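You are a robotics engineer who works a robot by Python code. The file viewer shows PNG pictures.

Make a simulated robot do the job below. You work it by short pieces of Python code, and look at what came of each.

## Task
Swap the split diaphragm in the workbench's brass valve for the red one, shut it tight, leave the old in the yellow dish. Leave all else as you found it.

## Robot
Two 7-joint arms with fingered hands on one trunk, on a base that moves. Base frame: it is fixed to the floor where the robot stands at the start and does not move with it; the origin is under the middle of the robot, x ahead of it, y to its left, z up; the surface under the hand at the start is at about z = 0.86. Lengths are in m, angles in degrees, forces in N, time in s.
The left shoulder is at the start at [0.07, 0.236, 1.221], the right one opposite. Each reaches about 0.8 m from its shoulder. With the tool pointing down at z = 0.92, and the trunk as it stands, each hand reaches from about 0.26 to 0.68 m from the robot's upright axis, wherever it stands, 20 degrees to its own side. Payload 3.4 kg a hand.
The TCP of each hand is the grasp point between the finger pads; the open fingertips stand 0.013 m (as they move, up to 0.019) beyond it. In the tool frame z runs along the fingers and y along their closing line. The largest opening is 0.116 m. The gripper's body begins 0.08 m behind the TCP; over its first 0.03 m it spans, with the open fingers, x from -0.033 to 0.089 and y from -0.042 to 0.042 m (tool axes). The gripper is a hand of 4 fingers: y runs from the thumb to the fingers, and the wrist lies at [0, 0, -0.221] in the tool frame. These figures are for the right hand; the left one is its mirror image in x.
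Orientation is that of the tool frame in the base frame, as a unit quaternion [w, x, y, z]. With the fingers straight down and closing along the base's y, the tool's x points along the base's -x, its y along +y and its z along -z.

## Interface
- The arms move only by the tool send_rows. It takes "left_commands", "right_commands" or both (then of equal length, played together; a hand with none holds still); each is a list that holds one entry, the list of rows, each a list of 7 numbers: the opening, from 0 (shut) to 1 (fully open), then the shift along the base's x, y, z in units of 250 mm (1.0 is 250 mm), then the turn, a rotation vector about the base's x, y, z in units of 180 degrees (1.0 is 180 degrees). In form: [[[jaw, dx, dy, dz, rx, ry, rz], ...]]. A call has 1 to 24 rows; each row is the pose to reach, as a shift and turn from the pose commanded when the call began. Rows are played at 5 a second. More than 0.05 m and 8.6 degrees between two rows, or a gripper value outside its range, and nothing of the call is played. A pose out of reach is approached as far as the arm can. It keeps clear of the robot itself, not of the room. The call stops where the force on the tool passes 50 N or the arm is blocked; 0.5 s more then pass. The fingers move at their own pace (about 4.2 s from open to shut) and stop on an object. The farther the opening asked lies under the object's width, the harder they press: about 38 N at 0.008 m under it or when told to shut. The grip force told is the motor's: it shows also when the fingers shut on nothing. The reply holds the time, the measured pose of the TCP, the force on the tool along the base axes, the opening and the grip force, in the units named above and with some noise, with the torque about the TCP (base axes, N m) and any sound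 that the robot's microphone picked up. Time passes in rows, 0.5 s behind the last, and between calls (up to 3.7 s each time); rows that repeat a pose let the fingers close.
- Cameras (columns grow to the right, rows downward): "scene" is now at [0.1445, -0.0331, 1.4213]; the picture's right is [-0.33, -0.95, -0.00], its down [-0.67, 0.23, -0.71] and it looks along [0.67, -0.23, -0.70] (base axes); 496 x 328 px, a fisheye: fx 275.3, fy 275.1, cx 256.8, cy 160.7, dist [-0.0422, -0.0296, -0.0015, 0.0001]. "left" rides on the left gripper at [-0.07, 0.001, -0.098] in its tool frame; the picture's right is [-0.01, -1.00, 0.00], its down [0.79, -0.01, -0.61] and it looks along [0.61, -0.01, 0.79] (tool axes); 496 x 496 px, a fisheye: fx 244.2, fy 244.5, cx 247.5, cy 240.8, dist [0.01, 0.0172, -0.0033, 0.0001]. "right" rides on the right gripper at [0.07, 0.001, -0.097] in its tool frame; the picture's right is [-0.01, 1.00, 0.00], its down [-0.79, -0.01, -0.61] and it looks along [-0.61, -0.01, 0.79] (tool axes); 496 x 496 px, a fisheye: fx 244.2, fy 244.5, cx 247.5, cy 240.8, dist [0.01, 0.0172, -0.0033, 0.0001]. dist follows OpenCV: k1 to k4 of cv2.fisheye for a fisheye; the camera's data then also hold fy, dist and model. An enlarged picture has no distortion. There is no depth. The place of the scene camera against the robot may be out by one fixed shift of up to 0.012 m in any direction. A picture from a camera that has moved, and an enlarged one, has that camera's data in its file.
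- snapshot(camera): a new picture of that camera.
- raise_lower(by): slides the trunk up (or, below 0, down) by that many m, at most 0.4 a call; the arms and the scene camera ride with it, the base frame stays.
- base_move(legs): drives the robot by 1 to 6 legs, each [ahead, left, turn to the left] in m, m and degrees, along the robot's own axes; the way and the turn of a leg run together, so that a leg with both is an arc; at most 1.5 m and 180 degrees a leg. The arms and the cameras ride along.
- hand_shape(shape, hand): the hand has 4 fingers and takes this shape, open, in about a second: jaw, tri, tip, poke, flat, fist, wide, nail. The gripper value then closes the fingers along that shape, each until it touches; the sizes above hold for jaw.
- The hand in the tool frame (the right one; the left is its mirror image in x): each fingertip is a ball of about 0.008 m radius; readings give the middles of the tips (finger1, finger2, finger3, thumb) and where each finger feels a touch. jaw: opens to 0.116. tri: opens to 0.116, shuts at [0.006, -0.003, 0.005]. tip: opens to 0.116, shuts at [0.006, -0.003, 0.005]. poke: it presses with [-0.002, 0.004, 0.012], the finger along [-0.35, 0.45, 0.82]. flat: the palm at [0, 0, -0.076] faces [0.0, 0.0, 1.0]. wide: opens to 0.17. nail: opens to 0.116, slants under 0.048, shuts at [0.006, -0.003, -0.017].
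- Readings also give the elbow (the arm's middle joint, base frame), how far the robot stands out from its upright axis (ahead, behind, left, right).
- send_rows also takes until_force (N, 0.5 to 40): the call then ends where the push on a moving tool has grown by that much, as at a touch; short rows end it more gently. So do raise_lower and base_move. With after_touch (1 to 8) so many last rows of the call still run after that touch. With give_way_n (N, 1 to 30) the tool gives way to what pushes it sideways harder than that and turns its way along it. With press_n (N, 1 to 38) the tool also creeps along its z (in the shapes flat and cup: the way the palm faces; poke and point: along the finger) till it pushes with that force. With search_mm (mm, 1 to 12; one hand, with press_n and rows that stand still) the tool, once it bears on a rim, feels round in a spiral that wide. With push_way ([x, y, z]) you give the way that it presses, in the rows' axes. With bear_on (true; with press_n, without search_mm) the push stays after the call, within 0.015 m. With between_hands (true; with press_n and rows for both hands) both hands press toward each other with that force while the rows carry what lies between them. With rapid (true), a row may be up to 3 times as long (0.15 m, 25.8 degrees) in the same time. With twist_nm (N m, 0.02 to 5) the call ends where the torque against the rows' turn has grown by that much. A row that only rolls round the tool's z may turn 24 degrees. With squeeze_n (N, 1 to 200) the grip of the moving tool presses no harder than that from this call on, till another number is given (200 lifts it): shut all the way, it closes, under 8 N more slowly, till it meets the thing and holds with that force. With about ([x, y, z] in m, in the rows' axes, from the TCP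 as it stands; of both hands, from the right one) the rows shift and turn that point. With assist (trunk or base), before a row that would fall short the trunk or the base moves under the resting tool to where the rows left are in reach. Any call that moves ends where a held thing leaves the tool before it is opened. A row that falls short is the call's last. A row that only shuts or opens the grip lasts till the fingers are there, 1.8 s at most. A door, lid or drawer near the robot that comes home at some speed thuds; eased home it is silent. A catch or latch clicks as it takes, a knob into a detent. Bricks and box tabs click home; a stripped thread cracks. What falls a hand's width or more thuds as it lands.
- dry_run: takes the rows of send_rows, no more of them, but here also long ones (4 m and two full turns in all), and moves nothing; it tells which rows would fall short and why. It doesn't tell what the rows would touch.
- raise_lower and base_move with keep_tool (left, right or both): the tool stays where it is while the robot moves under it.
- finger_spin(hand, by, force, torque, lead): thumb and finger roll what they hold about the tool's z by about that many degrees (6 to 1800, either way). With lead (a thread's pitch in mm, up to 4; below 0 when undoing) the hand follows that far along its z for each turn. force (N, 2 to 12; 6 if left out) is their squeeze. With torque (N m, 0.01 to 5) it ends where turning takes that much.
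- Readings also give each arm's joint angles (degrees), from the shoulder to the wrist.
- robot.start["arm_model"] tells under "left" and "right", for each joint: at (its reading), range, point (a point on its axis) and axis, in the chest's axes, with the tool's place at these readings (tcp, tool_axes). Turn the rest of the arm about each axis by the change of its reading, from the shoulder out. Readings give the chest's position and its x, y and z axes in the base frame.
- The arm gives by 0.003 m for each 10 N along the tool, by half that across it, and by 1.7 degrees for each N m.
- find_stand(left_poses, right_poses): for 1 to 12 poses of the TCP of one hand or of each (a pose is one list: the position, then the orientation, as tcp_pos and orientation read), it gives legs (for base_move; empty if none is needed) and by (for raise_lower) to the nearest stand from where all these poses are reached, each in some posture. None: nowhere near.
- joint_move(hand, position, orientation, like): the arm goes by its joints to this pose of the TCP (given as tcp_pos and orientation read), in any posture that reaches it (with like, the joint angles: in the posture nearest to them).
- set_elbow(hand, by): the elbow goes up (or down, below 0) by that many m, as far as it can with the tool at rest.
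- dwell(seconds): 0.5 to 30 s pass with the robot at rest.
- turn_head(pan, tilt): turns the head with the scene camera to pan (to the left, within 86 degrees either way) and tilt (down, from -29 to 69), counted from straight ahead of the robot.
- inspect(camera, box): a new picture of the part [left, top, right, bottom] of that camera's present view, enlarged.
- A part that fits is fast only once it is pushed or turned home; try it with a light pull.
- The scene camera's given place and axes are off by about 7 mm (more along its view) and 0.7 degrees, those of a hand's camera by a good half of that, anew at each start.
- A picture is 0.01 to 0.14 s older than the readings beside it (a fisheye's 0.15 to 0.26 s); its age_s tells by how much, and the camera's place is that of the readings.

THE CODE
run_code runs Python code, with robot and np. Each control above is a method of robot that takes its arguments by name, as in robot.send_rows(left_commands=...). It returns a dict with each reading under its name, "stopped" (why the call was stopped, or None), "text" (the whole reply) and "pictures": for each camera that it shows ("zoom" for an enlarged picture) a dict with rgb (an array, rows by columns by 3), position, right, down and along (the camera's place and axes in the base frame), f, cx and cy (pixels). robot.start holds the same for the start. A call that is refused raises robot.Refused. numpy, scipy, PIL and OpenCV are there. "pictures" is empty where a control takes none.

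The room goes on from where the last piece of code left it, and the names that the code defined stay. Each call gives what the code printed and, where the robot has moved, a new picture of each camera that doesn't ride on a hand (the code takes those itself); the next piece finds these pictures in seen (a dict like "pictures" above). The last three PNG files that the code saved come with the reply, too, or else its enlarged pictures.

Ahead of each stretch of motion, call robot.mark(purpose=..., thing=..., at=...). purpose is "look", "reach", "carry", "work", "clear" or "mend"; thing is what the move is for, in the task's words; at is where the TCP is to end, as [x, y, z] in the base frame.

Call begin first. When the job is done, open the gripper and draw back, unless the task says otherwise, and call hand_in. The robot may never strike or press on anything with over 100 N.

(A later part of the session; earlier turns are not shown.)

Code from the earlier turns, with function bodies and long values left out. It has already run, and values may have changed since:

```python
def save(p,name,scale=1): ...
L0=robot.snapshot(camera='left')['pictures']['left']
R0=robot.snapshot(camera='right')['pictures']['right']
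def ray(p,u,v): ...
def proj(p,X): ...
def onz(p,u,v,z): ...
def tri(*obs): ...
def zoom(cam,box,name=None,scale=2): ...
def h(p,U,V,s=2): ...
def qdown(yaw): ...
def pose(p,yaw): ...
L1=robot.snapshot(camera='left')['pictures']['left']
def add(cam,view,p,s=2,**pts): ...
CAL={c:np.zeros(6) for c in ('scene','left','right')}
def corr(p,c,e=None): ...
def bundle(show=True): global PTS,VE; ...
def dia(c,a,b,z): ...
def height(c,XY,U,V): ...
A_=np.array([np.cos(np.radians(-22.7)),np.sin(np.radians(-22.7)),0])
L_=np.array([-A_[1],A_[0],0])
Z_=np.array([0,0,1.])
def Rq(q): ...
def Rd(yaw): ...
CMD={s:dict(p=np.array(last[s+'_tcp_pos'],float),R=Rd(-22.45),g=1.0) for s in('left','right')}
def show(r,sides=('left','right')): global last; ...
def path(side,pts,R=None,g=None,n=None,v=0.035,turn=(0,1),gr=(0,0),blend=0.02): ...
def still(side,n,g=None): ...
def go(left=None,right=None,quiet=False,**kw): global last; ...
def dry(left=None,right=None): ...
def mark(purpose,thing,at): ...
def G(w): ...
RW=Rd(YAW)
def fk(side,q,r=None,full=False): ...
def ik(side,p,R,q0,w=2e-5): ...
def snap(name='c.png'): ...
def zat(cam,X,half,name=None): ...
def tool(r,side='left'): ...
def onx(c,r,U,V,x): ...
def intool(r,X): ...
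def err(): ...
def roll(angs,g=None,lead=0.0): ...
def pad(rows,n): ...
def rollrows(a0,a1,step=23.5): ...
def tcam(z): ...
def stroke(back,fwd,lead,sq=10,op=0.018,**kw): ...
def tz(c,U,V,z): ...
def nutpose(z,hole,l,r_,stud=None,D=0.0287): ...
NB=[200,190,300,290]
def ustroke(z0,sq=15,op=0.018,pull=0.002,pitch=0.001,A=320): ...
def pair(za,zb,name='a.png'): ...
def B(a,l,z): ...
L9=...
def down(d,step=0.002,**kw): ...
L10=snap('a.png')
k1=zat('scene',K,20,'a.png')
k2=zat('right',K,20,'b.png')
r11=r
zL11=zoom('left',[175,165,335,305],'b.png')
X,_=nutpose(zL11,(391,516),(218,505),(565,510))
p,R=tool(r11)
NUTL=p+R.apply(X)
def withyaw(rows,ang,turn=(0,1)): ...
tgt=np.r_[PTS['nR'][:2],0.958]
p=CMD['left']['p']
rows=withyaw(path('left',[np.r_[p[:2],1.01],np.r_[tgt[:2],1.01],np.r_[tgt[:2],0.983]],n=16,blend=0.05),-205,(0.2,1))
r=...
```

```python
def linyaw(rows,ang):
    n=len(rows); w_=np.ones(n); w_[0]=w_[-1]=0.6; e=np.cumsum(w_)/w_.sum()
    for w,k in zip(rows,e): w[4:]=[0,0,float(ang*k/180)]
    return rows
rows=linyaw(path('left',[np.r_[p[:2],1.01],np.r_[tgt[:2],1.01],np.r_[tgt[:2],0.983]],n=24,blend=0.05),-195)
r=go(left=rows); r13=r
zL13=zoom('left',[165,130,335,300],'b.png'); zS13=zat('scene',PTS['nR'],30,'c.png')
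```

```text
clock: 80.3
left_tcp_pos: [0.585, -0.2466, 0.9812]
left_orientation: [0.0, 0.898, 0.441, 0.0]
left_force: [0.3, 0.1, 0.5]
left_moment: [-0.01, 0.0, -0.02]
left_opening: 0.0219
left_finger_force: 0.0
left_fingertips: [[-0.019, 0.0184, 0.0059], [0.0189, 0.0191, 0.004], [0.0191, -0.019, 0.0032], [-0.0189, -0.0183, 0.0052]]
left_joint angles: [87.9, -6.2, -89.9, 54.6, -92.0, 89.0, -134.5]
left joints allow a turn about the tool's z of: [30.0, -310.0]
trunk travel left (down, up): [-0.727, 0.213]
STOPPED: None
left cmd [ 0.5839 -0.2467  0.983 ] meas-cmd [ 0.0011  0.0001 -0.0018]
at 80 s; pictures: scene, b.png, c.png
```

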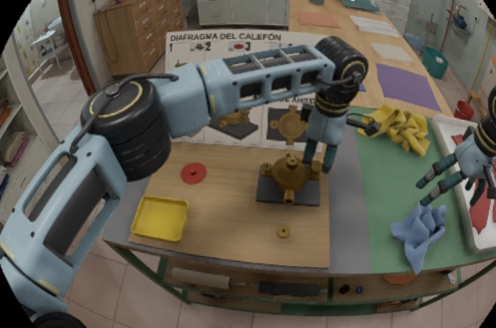

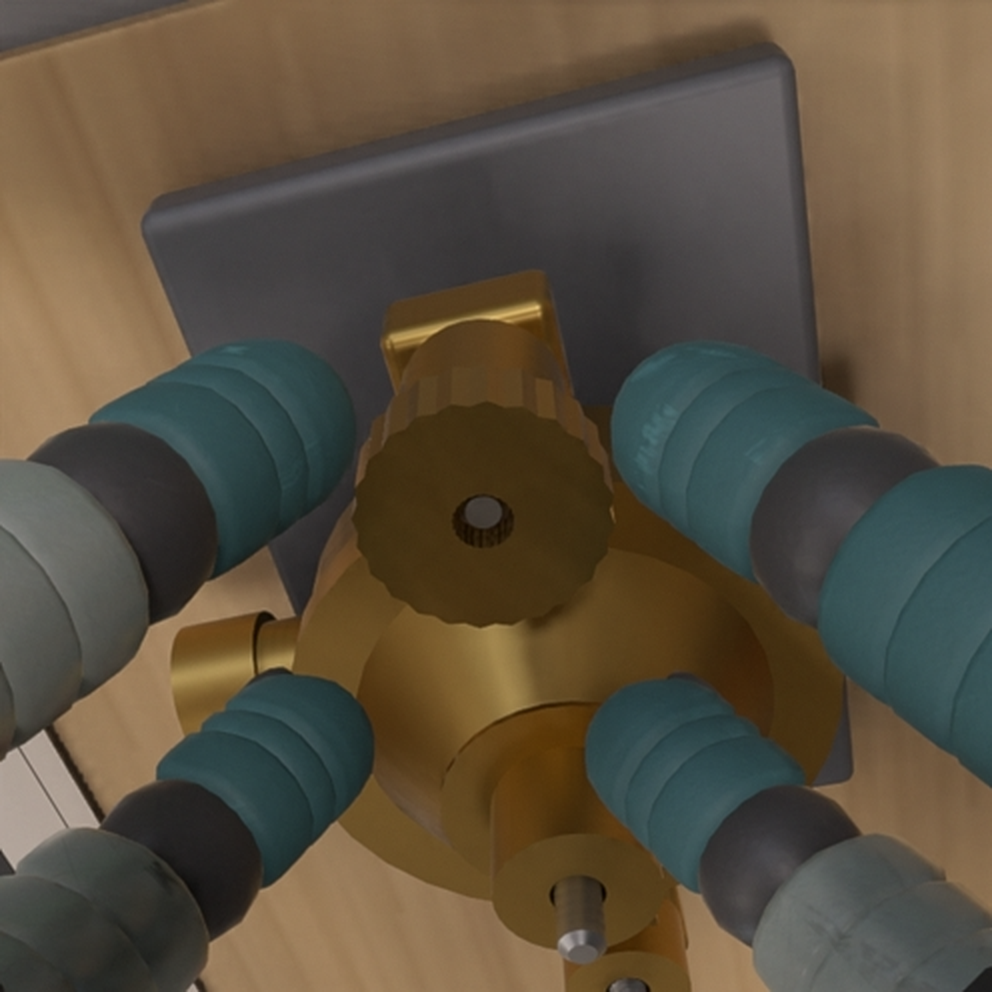

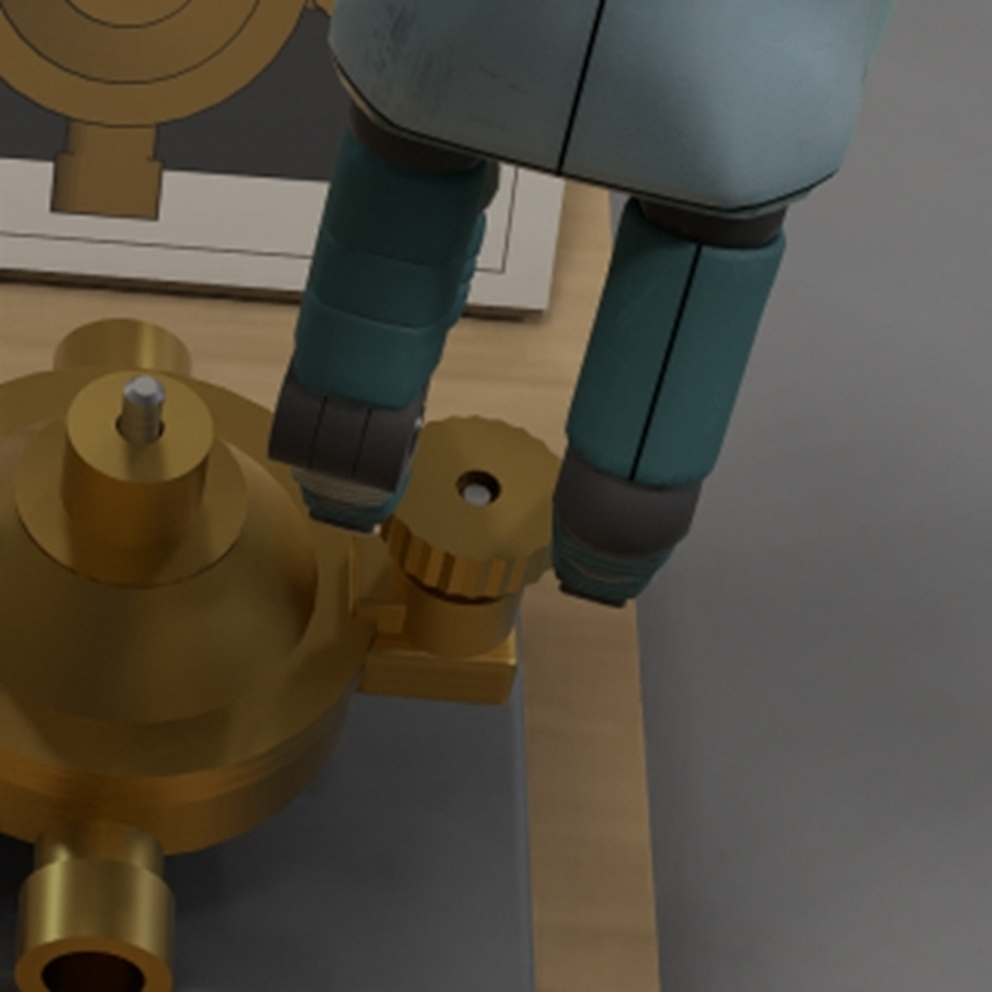

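```python
X,dep=nutpose(zL13,(483.5,521),(353,518),(615,520),(483.5,512)); print(X,dep)
add('left','L13',zL13,nR=(483.5,521),pin=(582,953),boss=(578.5,894)); bundle()
p,R=tool(r13); X2=tz(tcam(zL13),483.5,521,0.9820-PTS['nR'][2]); print(X2,p+R.apply(X2))
sh=R.apply((X+X2)/2*np.array([1,1,0])); print('shift',sh)
if np.linalg.norm(sh)<0.004:
    tgt=np.r_[(CMD['left']['p']+sh)[:2],0.9592]
    rows=linyaw(path('left',[tgt+Z_*0.012,tgt],n=5,g=G(0.017)),-25); rows+=[[0.0]+rows[-1][1:]]
    r=go(left=rows,squeeze_n=11); za=zoom('left',NB,'a.png',1)
```

```text
[ 0.0025 -0.0005  0.0218] 0.001902795825881029
cost 25.30720358788327 stand [-0.0014  0.0007  0.0001]
scene [ 0.0015 -0.0028  0.0082 -0.0048 -0.0129  0.0022] [0.0024 0.0018 0.0017 0.003  0.0041 0.0028]
left [-0.      0.     -0.002  -0.0014  0.0047 -0.0035] [0.0004 0.0004 0.0007 0.0024 0.0025 0.0023]
right [ 0.0015  0.0009  0.0009 -0.0039 -0.0012  0.0007] [0.0013 0.0014 0.0012 0.0037 0.003  0.0026]
boss [ 0.6051 -0.1979  0.9684] [0.0003 0.0004 0.0007]
cardi [ 0.6872 -0.311   0.8798] [0.0009 0.0012 0.0013]
corner [ 0.3919 -0.2138  0.8674] [0.0008 0.0007 0.0012]
nL [ 0.6252 -0.1494  0.9605] [0.0003 0.0004 0.0007]
nR [ 0.5848 -0.2463  0.9604] [0.0004 0.0004 0.0007]
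pin [ 0.6052 -0.1979  0.9778] [0.0003 0.0004 0.0006]
red [0.7101 0.0133 0.8836] [0.0009 0.0009 0.0012]
[ 0.0022 -0.0008  0.0216] [ 0.5857 -0.2444  0.9596]
shift [0.0009 0.0022 0.    ]
clock: 83.2
left_tcp_pos: [0.5856, -0.2453, 0.9568]
left_orientation: [0.002, 0.971, 0.238, 0.002]
left_force: [-1.5, -2.0, -0.8]
left_moment: [0.01, 0.02, 0.0]
left_opening: 0.0001
left_finger_force: 10.9
left_fingertips: [[-0.0189, 0.0054, 0.0043], [0.0191, 0.006, 0.0036], [0.0193, -0.0059, 0.0037], [-0.0187, -0.0061, 0.0035]]
left_touch: [[-0.0155, 0.002, 0.0042], -, -, -]
left_joint angles: [85.8, -5.6, -91.6, 55.2, -93.0, 86.3, -159.0]
left joints allow a turn about the tool's z of: [10.0, -330.0]
trunk travel left (down, up): [-0.727, 0.213]
STOPPED: None
left cmd [ 0.5848 -0.2444  0.9592] meas-cmd [ 0.0008 -0.0009 -0.0024]
at 83 s; pictures: scene, a.png
```

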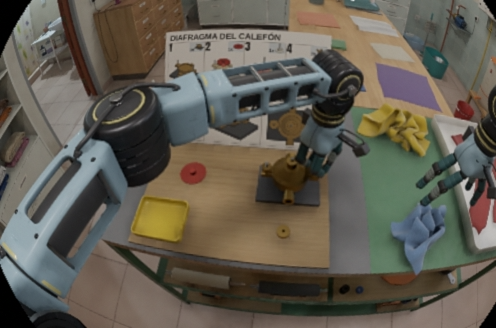

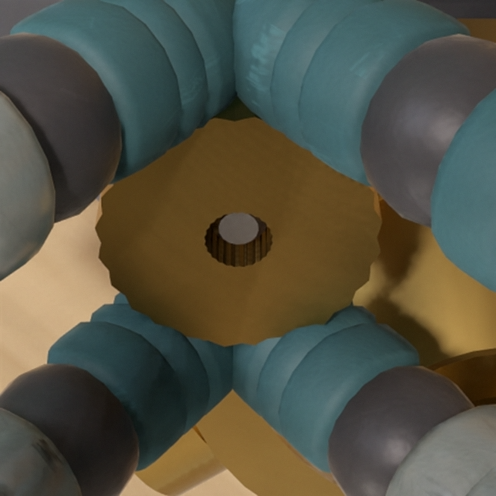

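```python
mark('work','right nut of the brass valve',PTS['nR'])
angs=[3,7,12,20,34]+list(np.linspace(34,310,13)[1:])+[320]
rows=roll(angs,lead=0.001)
for w in rows: w[1]=-0.0005/0.25; w[2]=-0.0008/0.25
r=go(left=rows,twist_nm=0.25); zb=zoom('left',NB); pair(za,zb)
```

```text
clock: 87.4
left_tcp_pos: [0.5843, -0.2475, 0.958]
left_orientation: [0.0, 0.994, -0.11, 0.0]
left_force: [-1.4, -0.8, 0.2]
left_moment: [0.03, 0.03, -0.02]
left_opening: 0.0
left_finger_force: 7.9
left_fingertips: [[-0.0197, 0.0013, 0.0045], [0.0194, 0.002, 0.0035], [0.0187, -0.0028, 0.0034], [-0.0192, -0.003, 0.003]]
left_touch: [[-0.0143, 0.0011, 0.0038], [0.0137, 0.0009, 0.0031], [0.0129, -0.0022, 0.0031], [-0.0138, -0.0019, 0.0019]]
left_joint angles: [82.7, -6.2, -86.1, 54.3, -98.6, 89.4, 160.0]
left joints allow a turn about the tool's z of: [330.0, -10.0]
trunk travel left (down, up): [-0.727, 0.213]
STOPPED: None
left cmd [ 0.5843 -0.2452  0.9601] meas-cmd [ 0.     -0.0023 -0.0021]
at 87 s; pictures: scene, a.png
```

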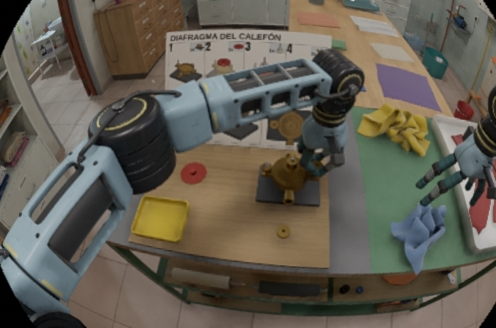

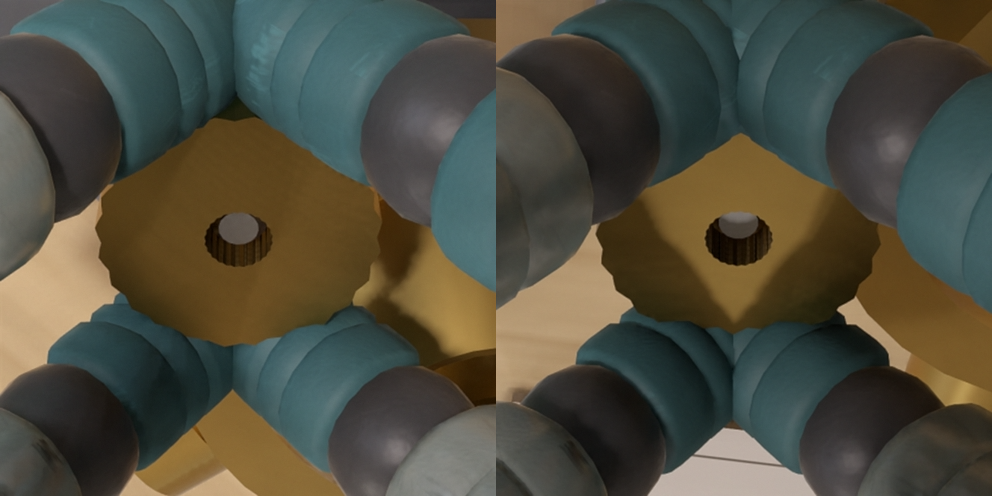

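```python
z0=0.9596; TURN=320
for i in range(6):
    z0+=0.00089; pull=0.002 if i>=3 else 0
    r,za,zb=ustroke(z0,sq=9,op=0.016,pull=pull); TURN+=320
    if r['stopped'] or (pull and r['left_force'][2]>-1.6): break
pair(za,zb); print(TURN,z0); r14=r
zS14=zat('scene',PTS['nR'],24,'b.png'); zR14=zat('right',PTS['nR'],30,'c.png')
```

```text
left cmd [ 0.5843 -0.2452  0.9605] meas-cmd [ 0.001  -0.0001 -0.0013]
left cmd [ 0.5843 -0.2452  0.9614] meas-cmd [ 0.0007 -0.0008 -0.0012]
F0 [-0.2, 0.7, -0.8] F [0.8, -0.4, -0.3] M [-0.02, 0.02, 0.04] tips y [0.0071, 0.0065, -0.0068, -0.0054] clock 96.9 []
left cmd [ 0.5843 -0.2452  0.9614] meas-cmd [ 0.001  -0.0006 -0.0014]
left cmd [ 0.5843 -0.2452  0.9623] meas-cmd [ 0.0006 -0.0012 -0.001 ]
F0 [1.2, -2.6, 0.3] F [-0.9, -2.7, 0.1] M [-0.04, 0.0, -0.01] tips y [0.0054, 0.0065, -0.0066, -0.0062] clock 106.5 []
left cmd [ 0.5843 -0.2452  0.9623] meas-cmd [ 0.0001  0.0005 -0.0016]
left cmd [ 0.5843 -0.2452  0.9632] meas-cmd [ 0.0007  0.0002 -0.0011]
F0 [1.9, -2.9, 0.9] F [1.7, -4.2, -2.0] M [0.01, -0.05, -0.01] tips y [0.0074, 0.0065, -0.0066, -0.0049] clock 116.6 []
left cmd [ 0.5843 -0.2452  0.9632] meas-cmd [ 0.0004  0.0003 -0.0007]
left cmd [ 0.5843 -0.2452  0.966 ] meas-cmd [ 0.0008 -0.0009 -0.0016]
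F0 [0.1, 0.1, -0.4] F [0.1, -0.3, -1.5] M [0.0, 0.03, -0.02] tips y [0.0063, 0.0055, -0.0045, -0.0055] clock 125.9 []
1600 0.9631599999999998
at 126 s; pictures: scene, a.png, b.png, c.png
```

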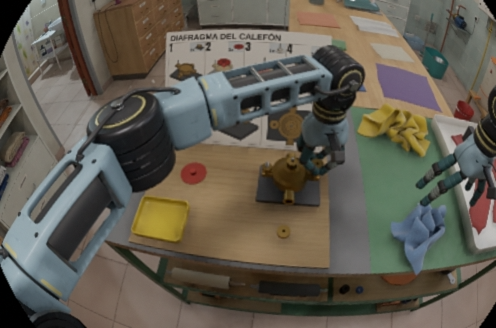

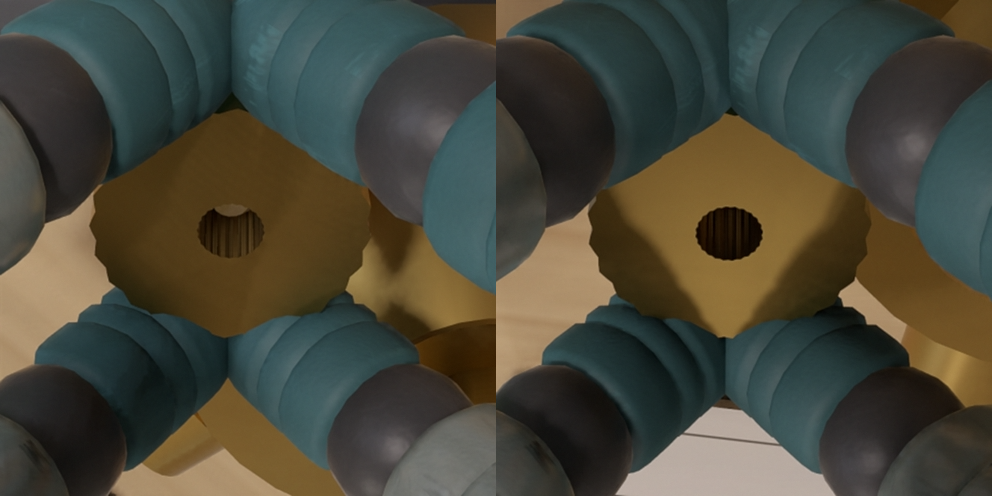

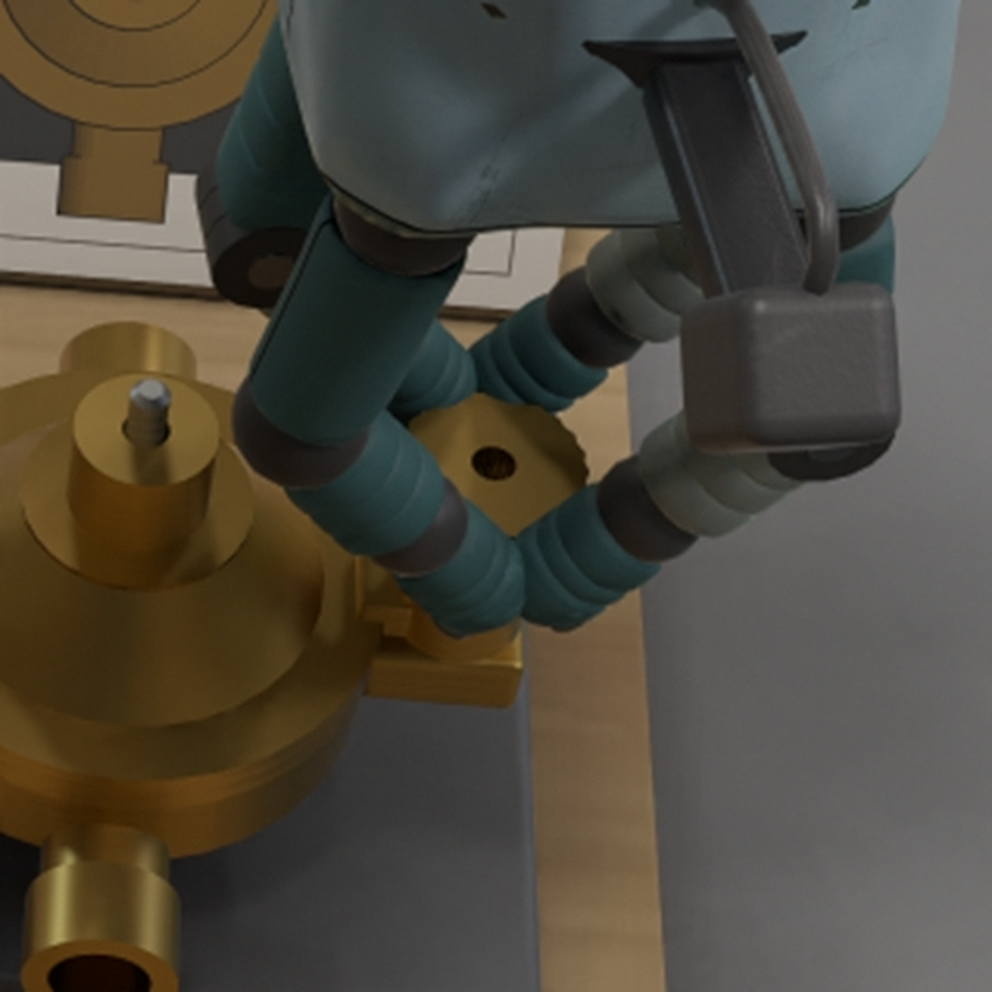

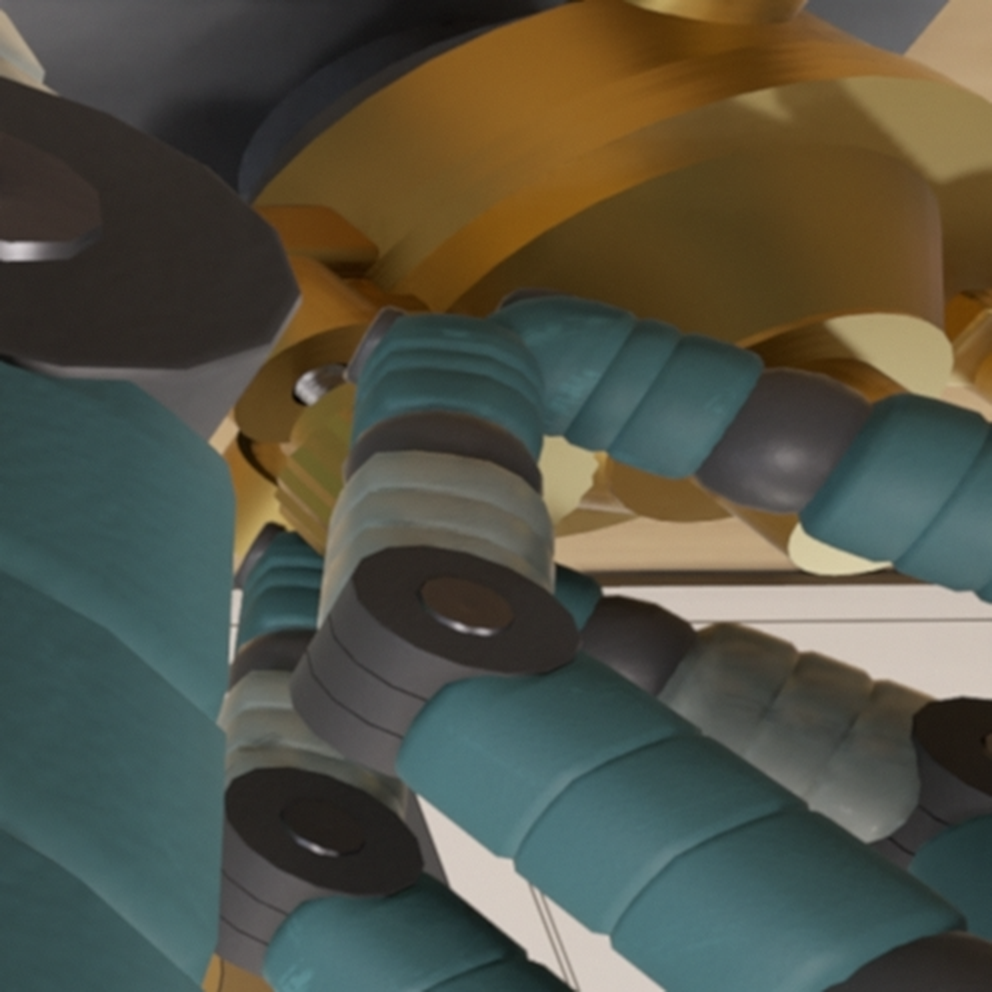

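```python
parkR=B(-0.12,-0.055,0.8845)
mark('carry','right nut of the brass valve',parkR)
r=go(left=path('left',[CMD['left']['p']+Z_*0.016],n=4),until_force=4,quiet=True)
if not r['stopped']:
    p=CMD['left']['p']
    r=go(left=path('left',[p+Z_*0.015,np.r_[parkR[:2],0.99],parkR+Z_*0.008],R=RW,blend=0.05,n=16),quiet=True)
    za=zoom('left',NB)
    r=down(0.014,until_force=4)
    rows=[[G(0.02),0,0,-0.0012/0.25,0,0,0]]*4
    r=go(left=rows); r15=r
    zL15=zoom('left',[175,165,335,305],'b.png')
```

```text
left cmd [ 0.5843 -0.2452  0.982 ] meas-cmd [ 0.      0.     -0.0002]
left cmd [ 0.472  -0.2027  0.8925] meas-cmd [ 0.0011  0.0003 -0.0004]
clock: 132.8
left_tcp_pos: [0.4717, -0.2037, 0.884]
left_orientation: [-0.001, -0.555, 0.832, 0.001]
left_force: [-0.6, -1.3, 1.6]
left_moment: [0.02, -0.01, -0.03]
left_opening: 0.0004
left_finger_force: 9.2
left_fingertips: [[-0.0191, 0.0063, 0.003], [0.0199, 0.0055, 0.0042], [0.0192, -0.0045, 0.005], [-0.0185, -0.0055, 0.0031]]
left_joint angles: [77.2, 2.7, -96.9, 86.0, -102.4, 81.8, 84.8]
left joints allow a turn about the tool's z of: [250.0, -90.0]
trunk travel left (down, up): [-0.727, 0.213]
stopped in row 7 (left hand): the force on the tool changed by as much as was asked; the commanded pose now lies on the row's line, as far along as the tool got
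STOPPED: stopped in row 7 (left hand): the force on the tool changed by as much as was asked; the commanded pose now lies on the row's line, as far along as the tool got
left cmd [ 0.4717 -0.2037  0.884 ] meas-cmd [0. 0. 0.]
clock: 134.6
left_tcp_pos: [0.4728, -0.2025, 0.8827]
left_orientation: [-0.002, -0.554, 0.833, 0.001]
left_force: [0.6, -0.7, 3.3]
left_mean force: [-0.38, -0.03, 1.04]
left_moment: [0.02, 0.03, -0.01]
left_opening: 0.0199
left_finger_force: 0.2
left_fingertips: [[-0.0191, 0.0174, 0.0052], [0.0187, 0.0178, 0.0046], [0.0184, -0.0179, 0.0047], [-0.0193, -0.0185, 0.0049]]
left_touch: [[-0.0191, 0.0198, 0.0133], [0.0182, 0.0197, 0.0133], [0.017, -0.0202, 0.0141], [-0.014, -0.0198, 0.014]]
left_joint angles: [77.0, 2.8, -97.0, 85.7, -102.5, 81.5, 84.4]
left joints allow a turn about the tool's z of: [250.0, -90.0]
trunk travel left (down, up): [-0.727, 0.213]
STOPPED: None
left cmd [ 0.4717 -0.2037  0.8828] meas-cmd [ 0.0011  0.0012 -0.0001]
at 135 s; pictures: scene, b.png
```

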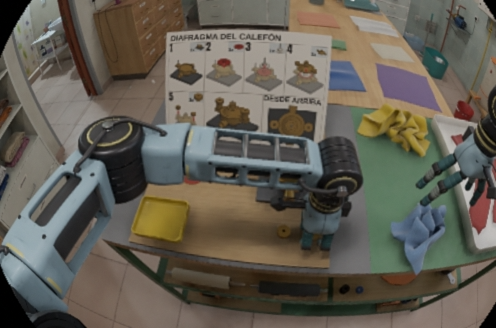

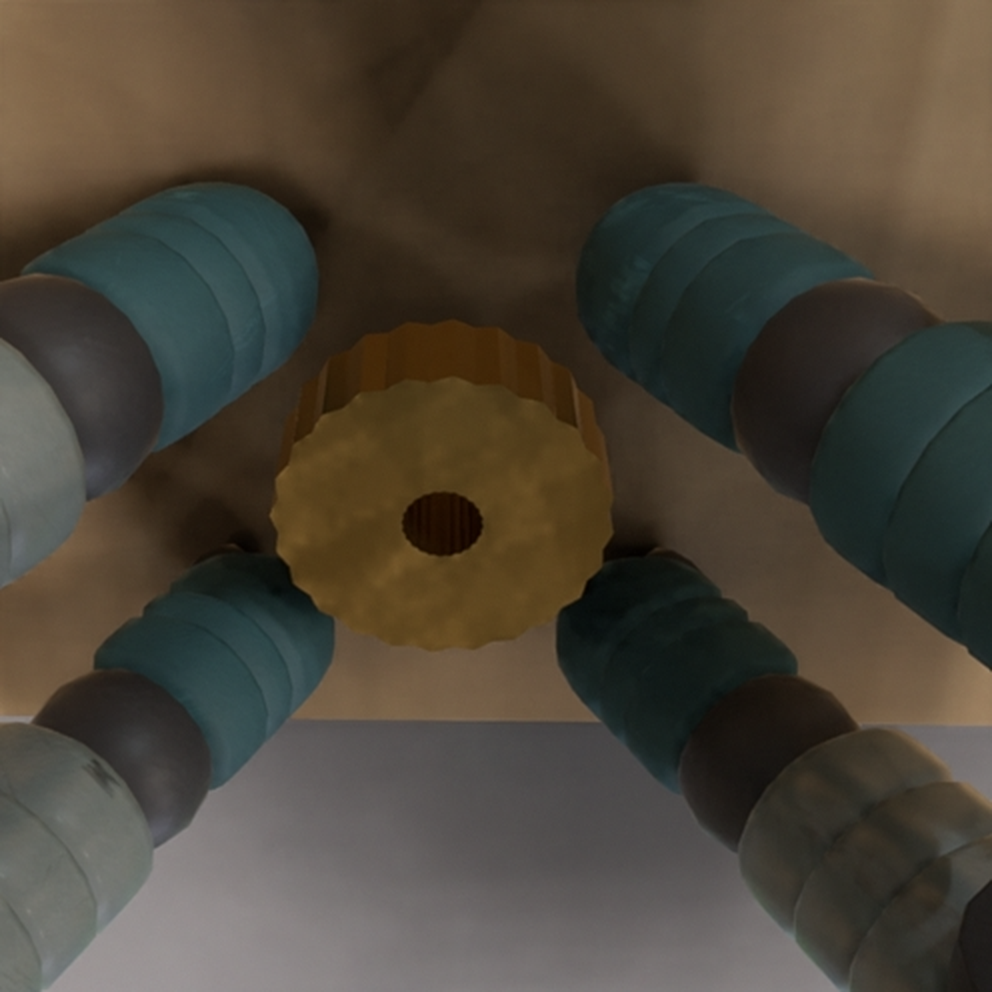

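```python
X,_=nutpose(zL15,(442.5,523),(270,515),(614,520)); p,R=tool(r15); NUTR=p+R.apply(X); print('parked right nut',X,NUTR)
PP=np.array([-0.019,0,0.005])
def tcp_for(X,R=None): return np.array(X)-(R or RW).apply(PP)
p=CMD['left']['p']
mark('clear','right nut of the brass valve',p+Z_*0.025)
r=go(left=path('left',[p+Z_*0.025],n=3,g=G(0.024)),quiet=True)
tgt=tcp_for(np.r_[PTS['boss'][:2],0.9625])
mark('reach','cover of the brass valve',tgt)
p=CMD['left']['p']
r=go(left=path('left',[np.r_[p[:2],1.015],np.r_[tgt[:2],1.015],tgt],g=G(0.04),blend=0.045,n=13)); r16=r
CB=[165,110,335,280]
zL16=zoom('left',CB,'a.png'); zS16=zat('scene',PTS['boss']-Z_*0.02,38,'b.png')
```

```text
parked right nut [-0.     -0.0001 -0.0041] [ 0.4729 -0.2025  0.8868]
left cmd [ 0.4717 -0.2037  0.9078] meas-cmd [ 0.0006  0.0016 -0.0016]
clock: 138.8
left_tcp_pos: [0.5995, -0.2149, 0.9673]
left_orientation: [0.0, -0.555, 0.832, 0.0]
left_force: [0.2, -0.2, -0.3]
left_moment: [0.02, -0.02, 0.0]
left_opening: 0.04
left_finger_force: 0.0
left_fingertips: [[-0.0194, 0.028, 0.0049], [0.0183, 0.0276, 0.0037], [0.0201, -0.0287, 0.0052], [-0.019, -0.0275, 0.0048]]
left_joint angles: [85.3, 1.7, -88.8, 63.2, -94.7, 88.8, 61.3]
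left joints allow a turn about the tool's z of: [230.0, -110.0]
trunk travel left (down, up): [-0.727, 0.213]
STOPPED: None
left cmd [ 0.5978 -0.2154  0.9675] meas-cmd [ 0.0017  0.0005 -0.0002]
at 139 s; pictures: scene, a.png, b.png
```

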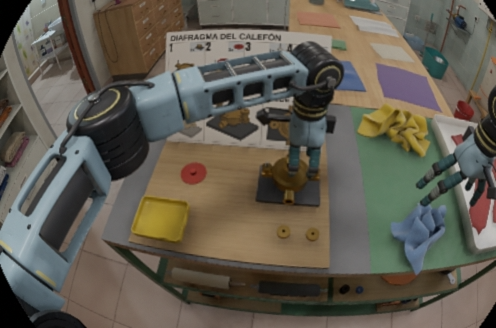

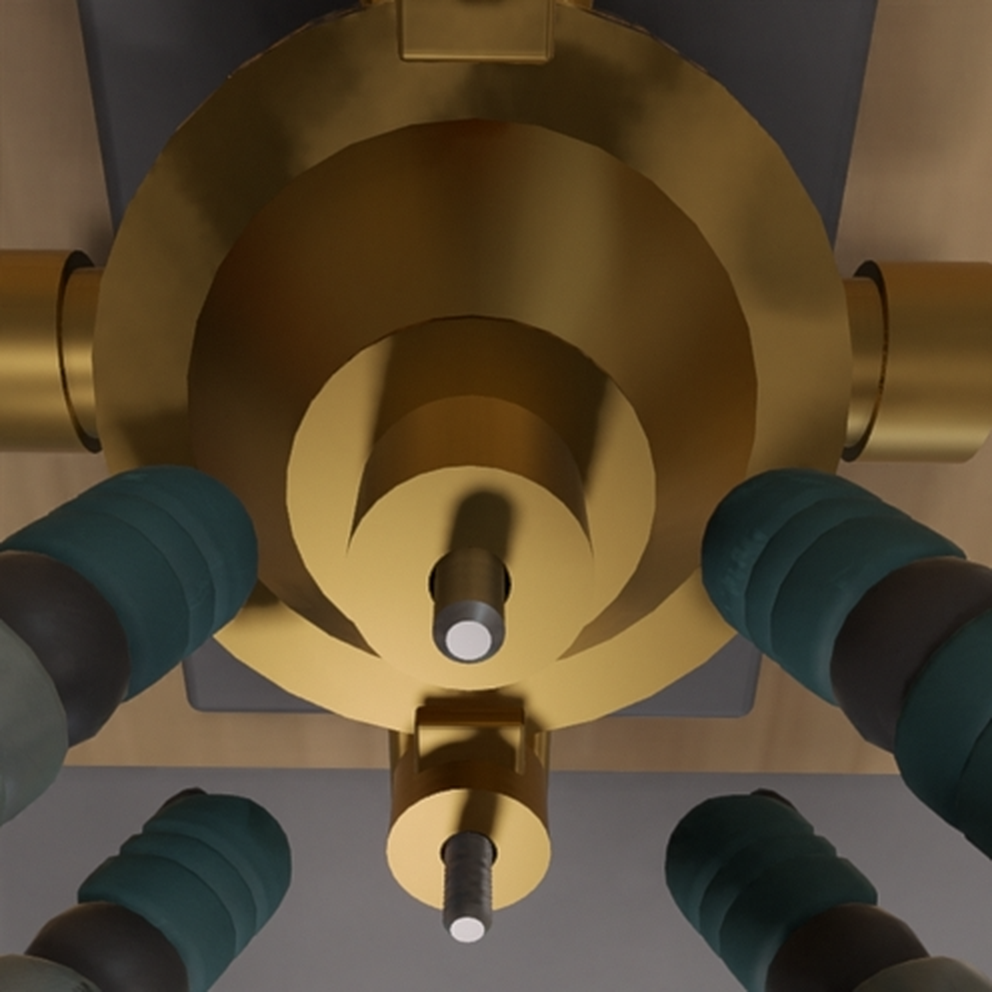

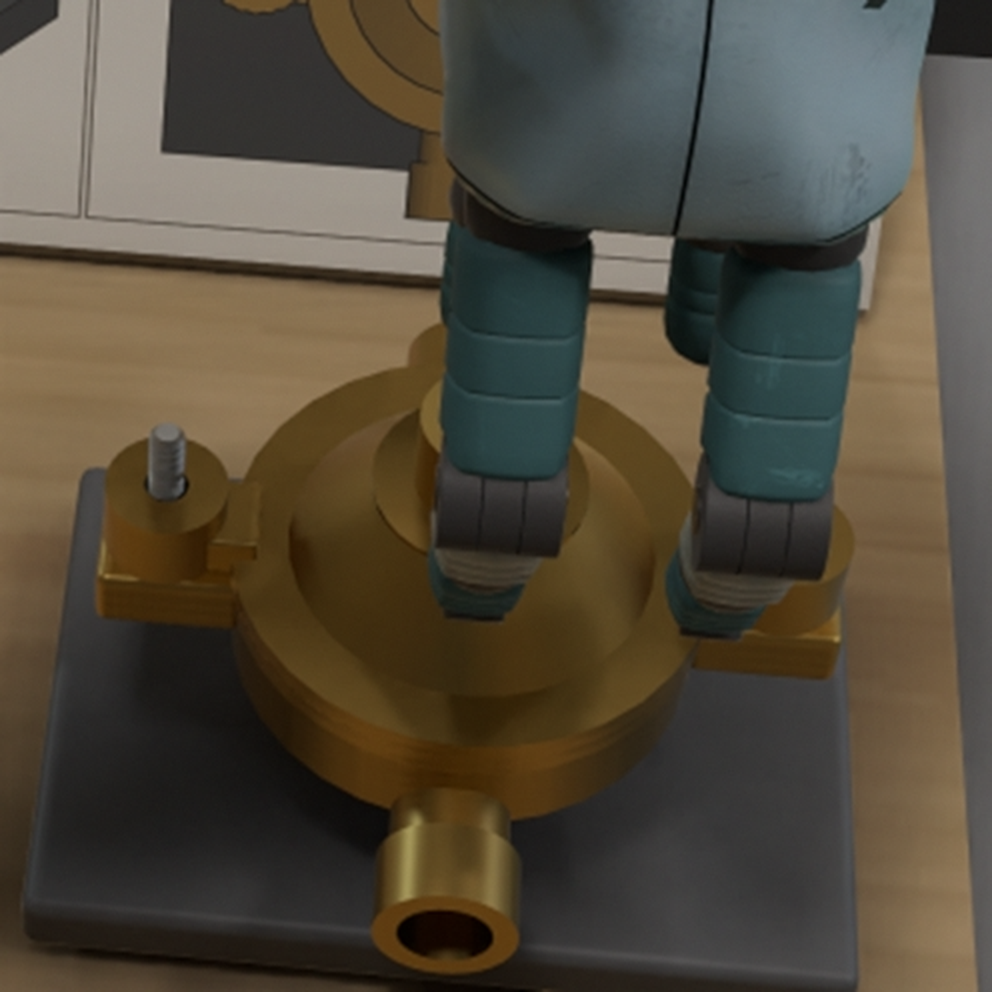

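```python
X,_=nutpose(zL16,(470,583),(345,580),(595,582),D=0.0228); X2=tz(tcam(zL16),470,583,0.9674-PTS['boss'][2]); print(X,X2)
sh=RW.apply(np.r_[((X+X2)/2-PP)[:2],0]); print(sh)
rows=path('left',[CMD['left']['p']+np.clip(sh,-0.002,0.002)],g=G(0.014),n=2); rows=pad(rows,6)
r=go(left=rows,squeeze_n=25); r17=r
CW=[120,40,376,296]
zL17=zoom('left',CW,'a.png'); zL17n=zoom('left',[206,50,290,134],'b.png'); zL17f=zoom('left',[200,180,296,276],'c.png')
```

```text
[-0.0164  0.0008  0.0017] [-0.0178  0.0008 -0.001 ]
[-0.0015 -0.0015  0.    ]
clock: 141.7
left_tcp_pos: [0.5971, -0.2151, 0.9665]
left_orientation: [0.0, -0.555, 0.832, 0.0]
left_force: [0.7, 0.8, 1.0]
left_mean force: [0.91, 0.9, -0.15]
left_moment: [0.02, 0.0, 0.0]
left_opening: 0.0155
left_finger_force: 6.7
left_fingertips: [[-0.019, 0.0171, 0.0051], [0.0195, 0.0083, 0.0015], [0.0194, -0.0059, 0.0007], [-0.0195, -0.0161, 0.0038]]
left_touch: [[-0.0189, 0.0122, 0.0048], -, -, [-0.0189, -0.0099, 0.004]]
left_joint angles: [85.2, 1.4, -88.9, 63.1, -94.8, 88.7, 61.5]
left joints allow a turn about the tool's z of: [230.0, -110.0]
trunk travel left (down, up): [-0.727, 0.213]
STOPPED: None
left cmd [ 0.5963 -0.2169  0.9675] meas-cmd [ 0.0008  0.0018 -0.001 ]
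at 142 s; pictures: scene, a.png, b.png, c.png
```

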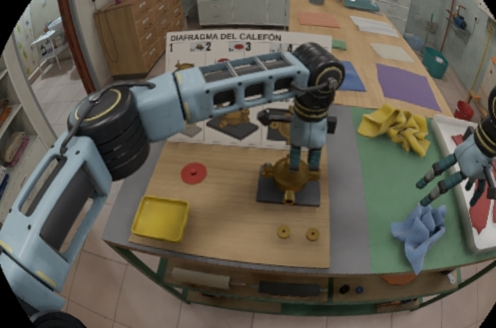

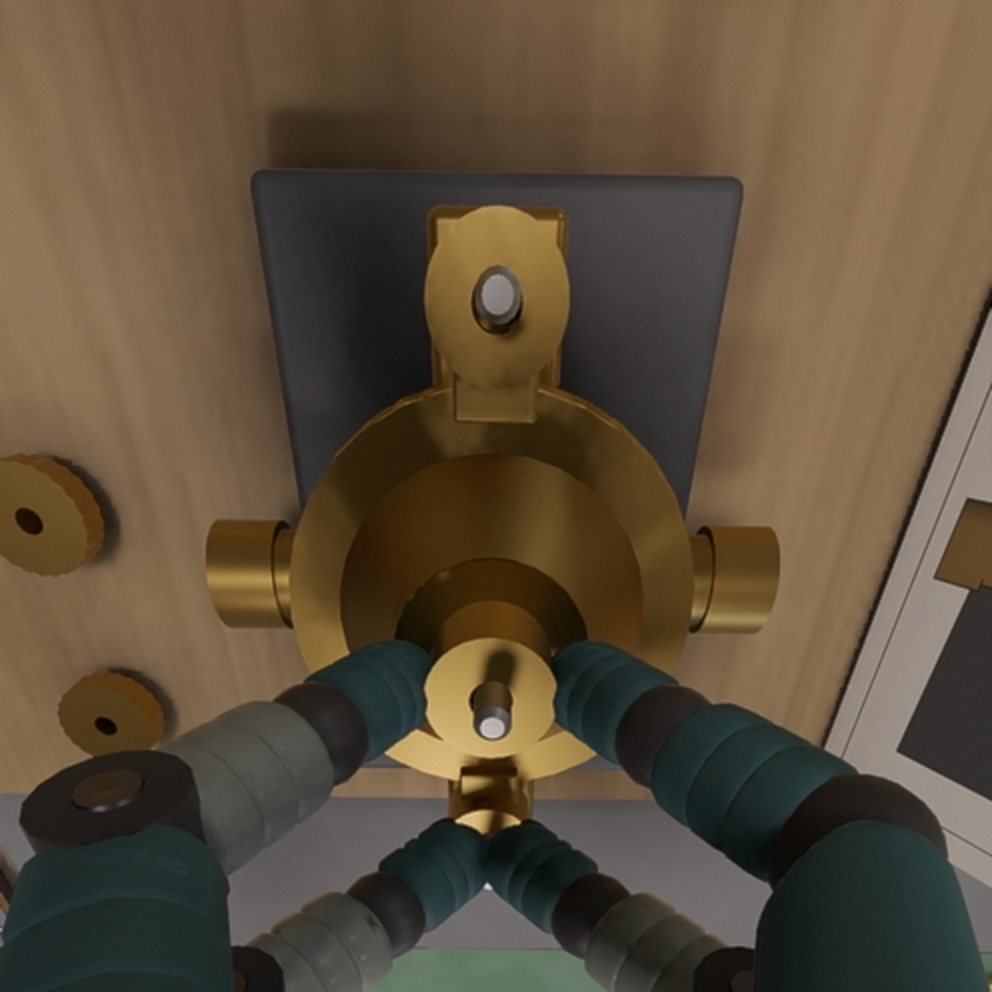

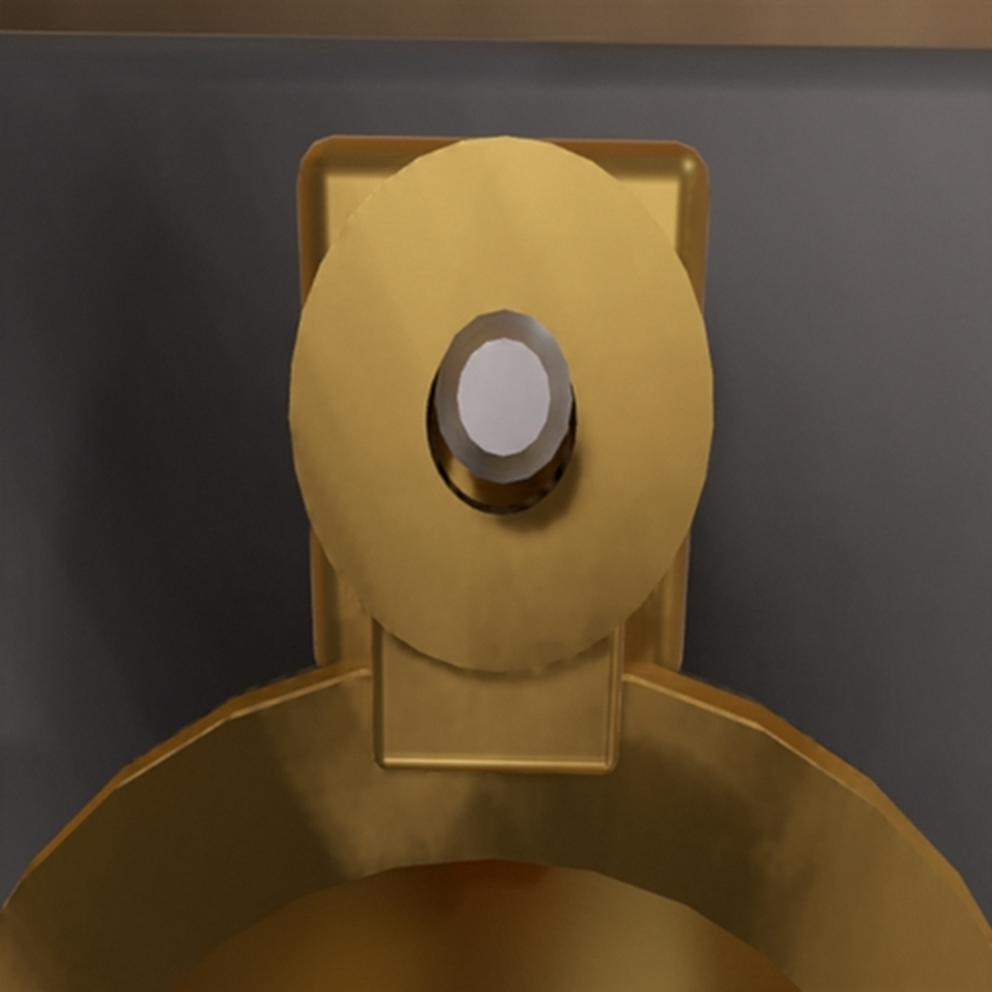

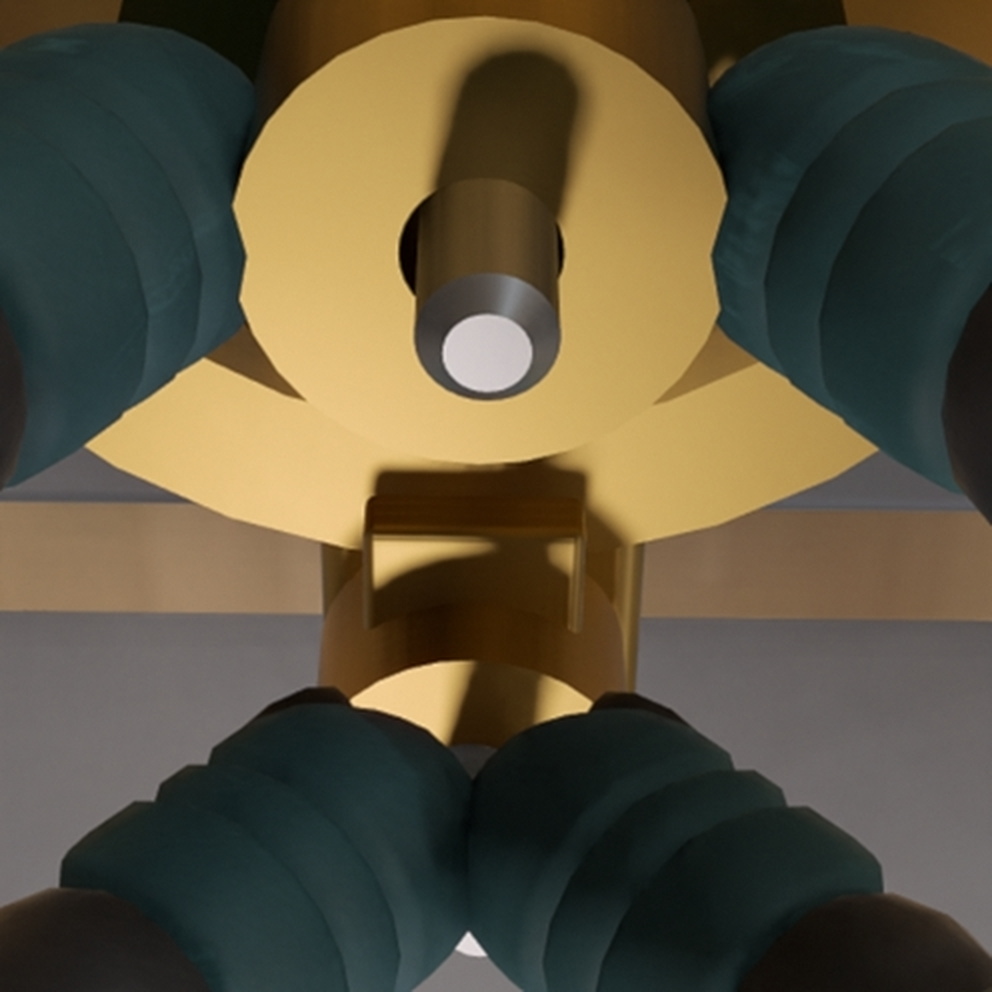

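```python
COVc=CMD['left']['p'].copy(); COVm=np.array(r17['left_tcp_pos'])
parkC=tcp_for(B(-0.115,0.125,0.869+0.0355))
mark('carry','cover of the brass valve',parkC)
r=go(left=still('left',2,0),squeeze_n=20); r18=r
zL18=zoom('left',CW); zL18n=zoom('left',[206,50,290,134]); zL18f=zoom('left',[200,180,296,276])
r=go(left=path('left',[CMD['left']['p']+np.array([0.0005,0.0005,0.02])],n=5),until_force=9); r19=r
zL19=zoom('left',CW,'a.png'); zR19=zat('right',PTS['boss'],45,'b.png')
```

```text
clock: 142.9
left_tcp_pos: [0.5968, -0.215, 0.9663]
left_orientation: [-0.001, -0.555, 0.832, 0.0]
left_force: [0.9, 0.6, -0.5]
left_mean force: [0.85, 0.89, -0.01]
left_moment: [-0.07, 0.03, -0.01]
left_opening: 0.0156
left_finger_force: 20.3
left_fingertips: [[-0.019, 0.0171, 0.0051], [0.0192, 0.0057, 0.0003], [0.0192, -0.0039, 0.0006], [-0.0194, -0.0147, 0.0037]]
left_touch: [[-0.0199, 0.0117, 0.0047], -, -, [-0.0192, -0.0101, 0.0043]]
left_joint angles: [85.2, 1.5, -88.8, 63.3, -94.7, 88.7, 61.6]
left joints allow a turn about the tool's z of: [230.0, -110.0]
trunk travel left (down, up): [-0.727, 0.213]
STOPPED: None
left cmd [ 0.5963 -0.2169  0.9675] meas-cmd [ 0.0005  0.0019 -0.0012]
clock: 144.4
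left_tcp_pos: [0.5973, -0.2157, 0.9873]
left_orientation: [-0.001, -0.555, 0.832, 0.0]
left_force: [0.8, -0.4, -4.1]
left_moment: [-0.04, 0.03, 0.05]
left_opening: 0.0155
left_finger_force: 20.1
left_fingertips: [[-0.019, 0.0171, 0.0051], [0.0192, 0.0057, 0.0003], [0.0192, -0.0039, 0.0006], [-0.0194, -0.0147, 0.0037]]
left_touch: [[-0.0179, 0.0121, 0.0044], -, -, [-0.018, -0.0101, 0.0043]]
left_joint angles: [87.1, 1.7, -87.6, 63.7, -93.6, 90.6, 61.8]
left joints allow a turn about the tool's z of: [230.0, -110.0]
trunk travel left (down, up): [-0.727, 0.213]
STOPPED: None
left cmd [ 0.5968 -0.2164  0.9875] meas-cmd [ 0.0005  0.0007 -0.0002]
at 144 s; pictures: scene, a.png, b.png
```

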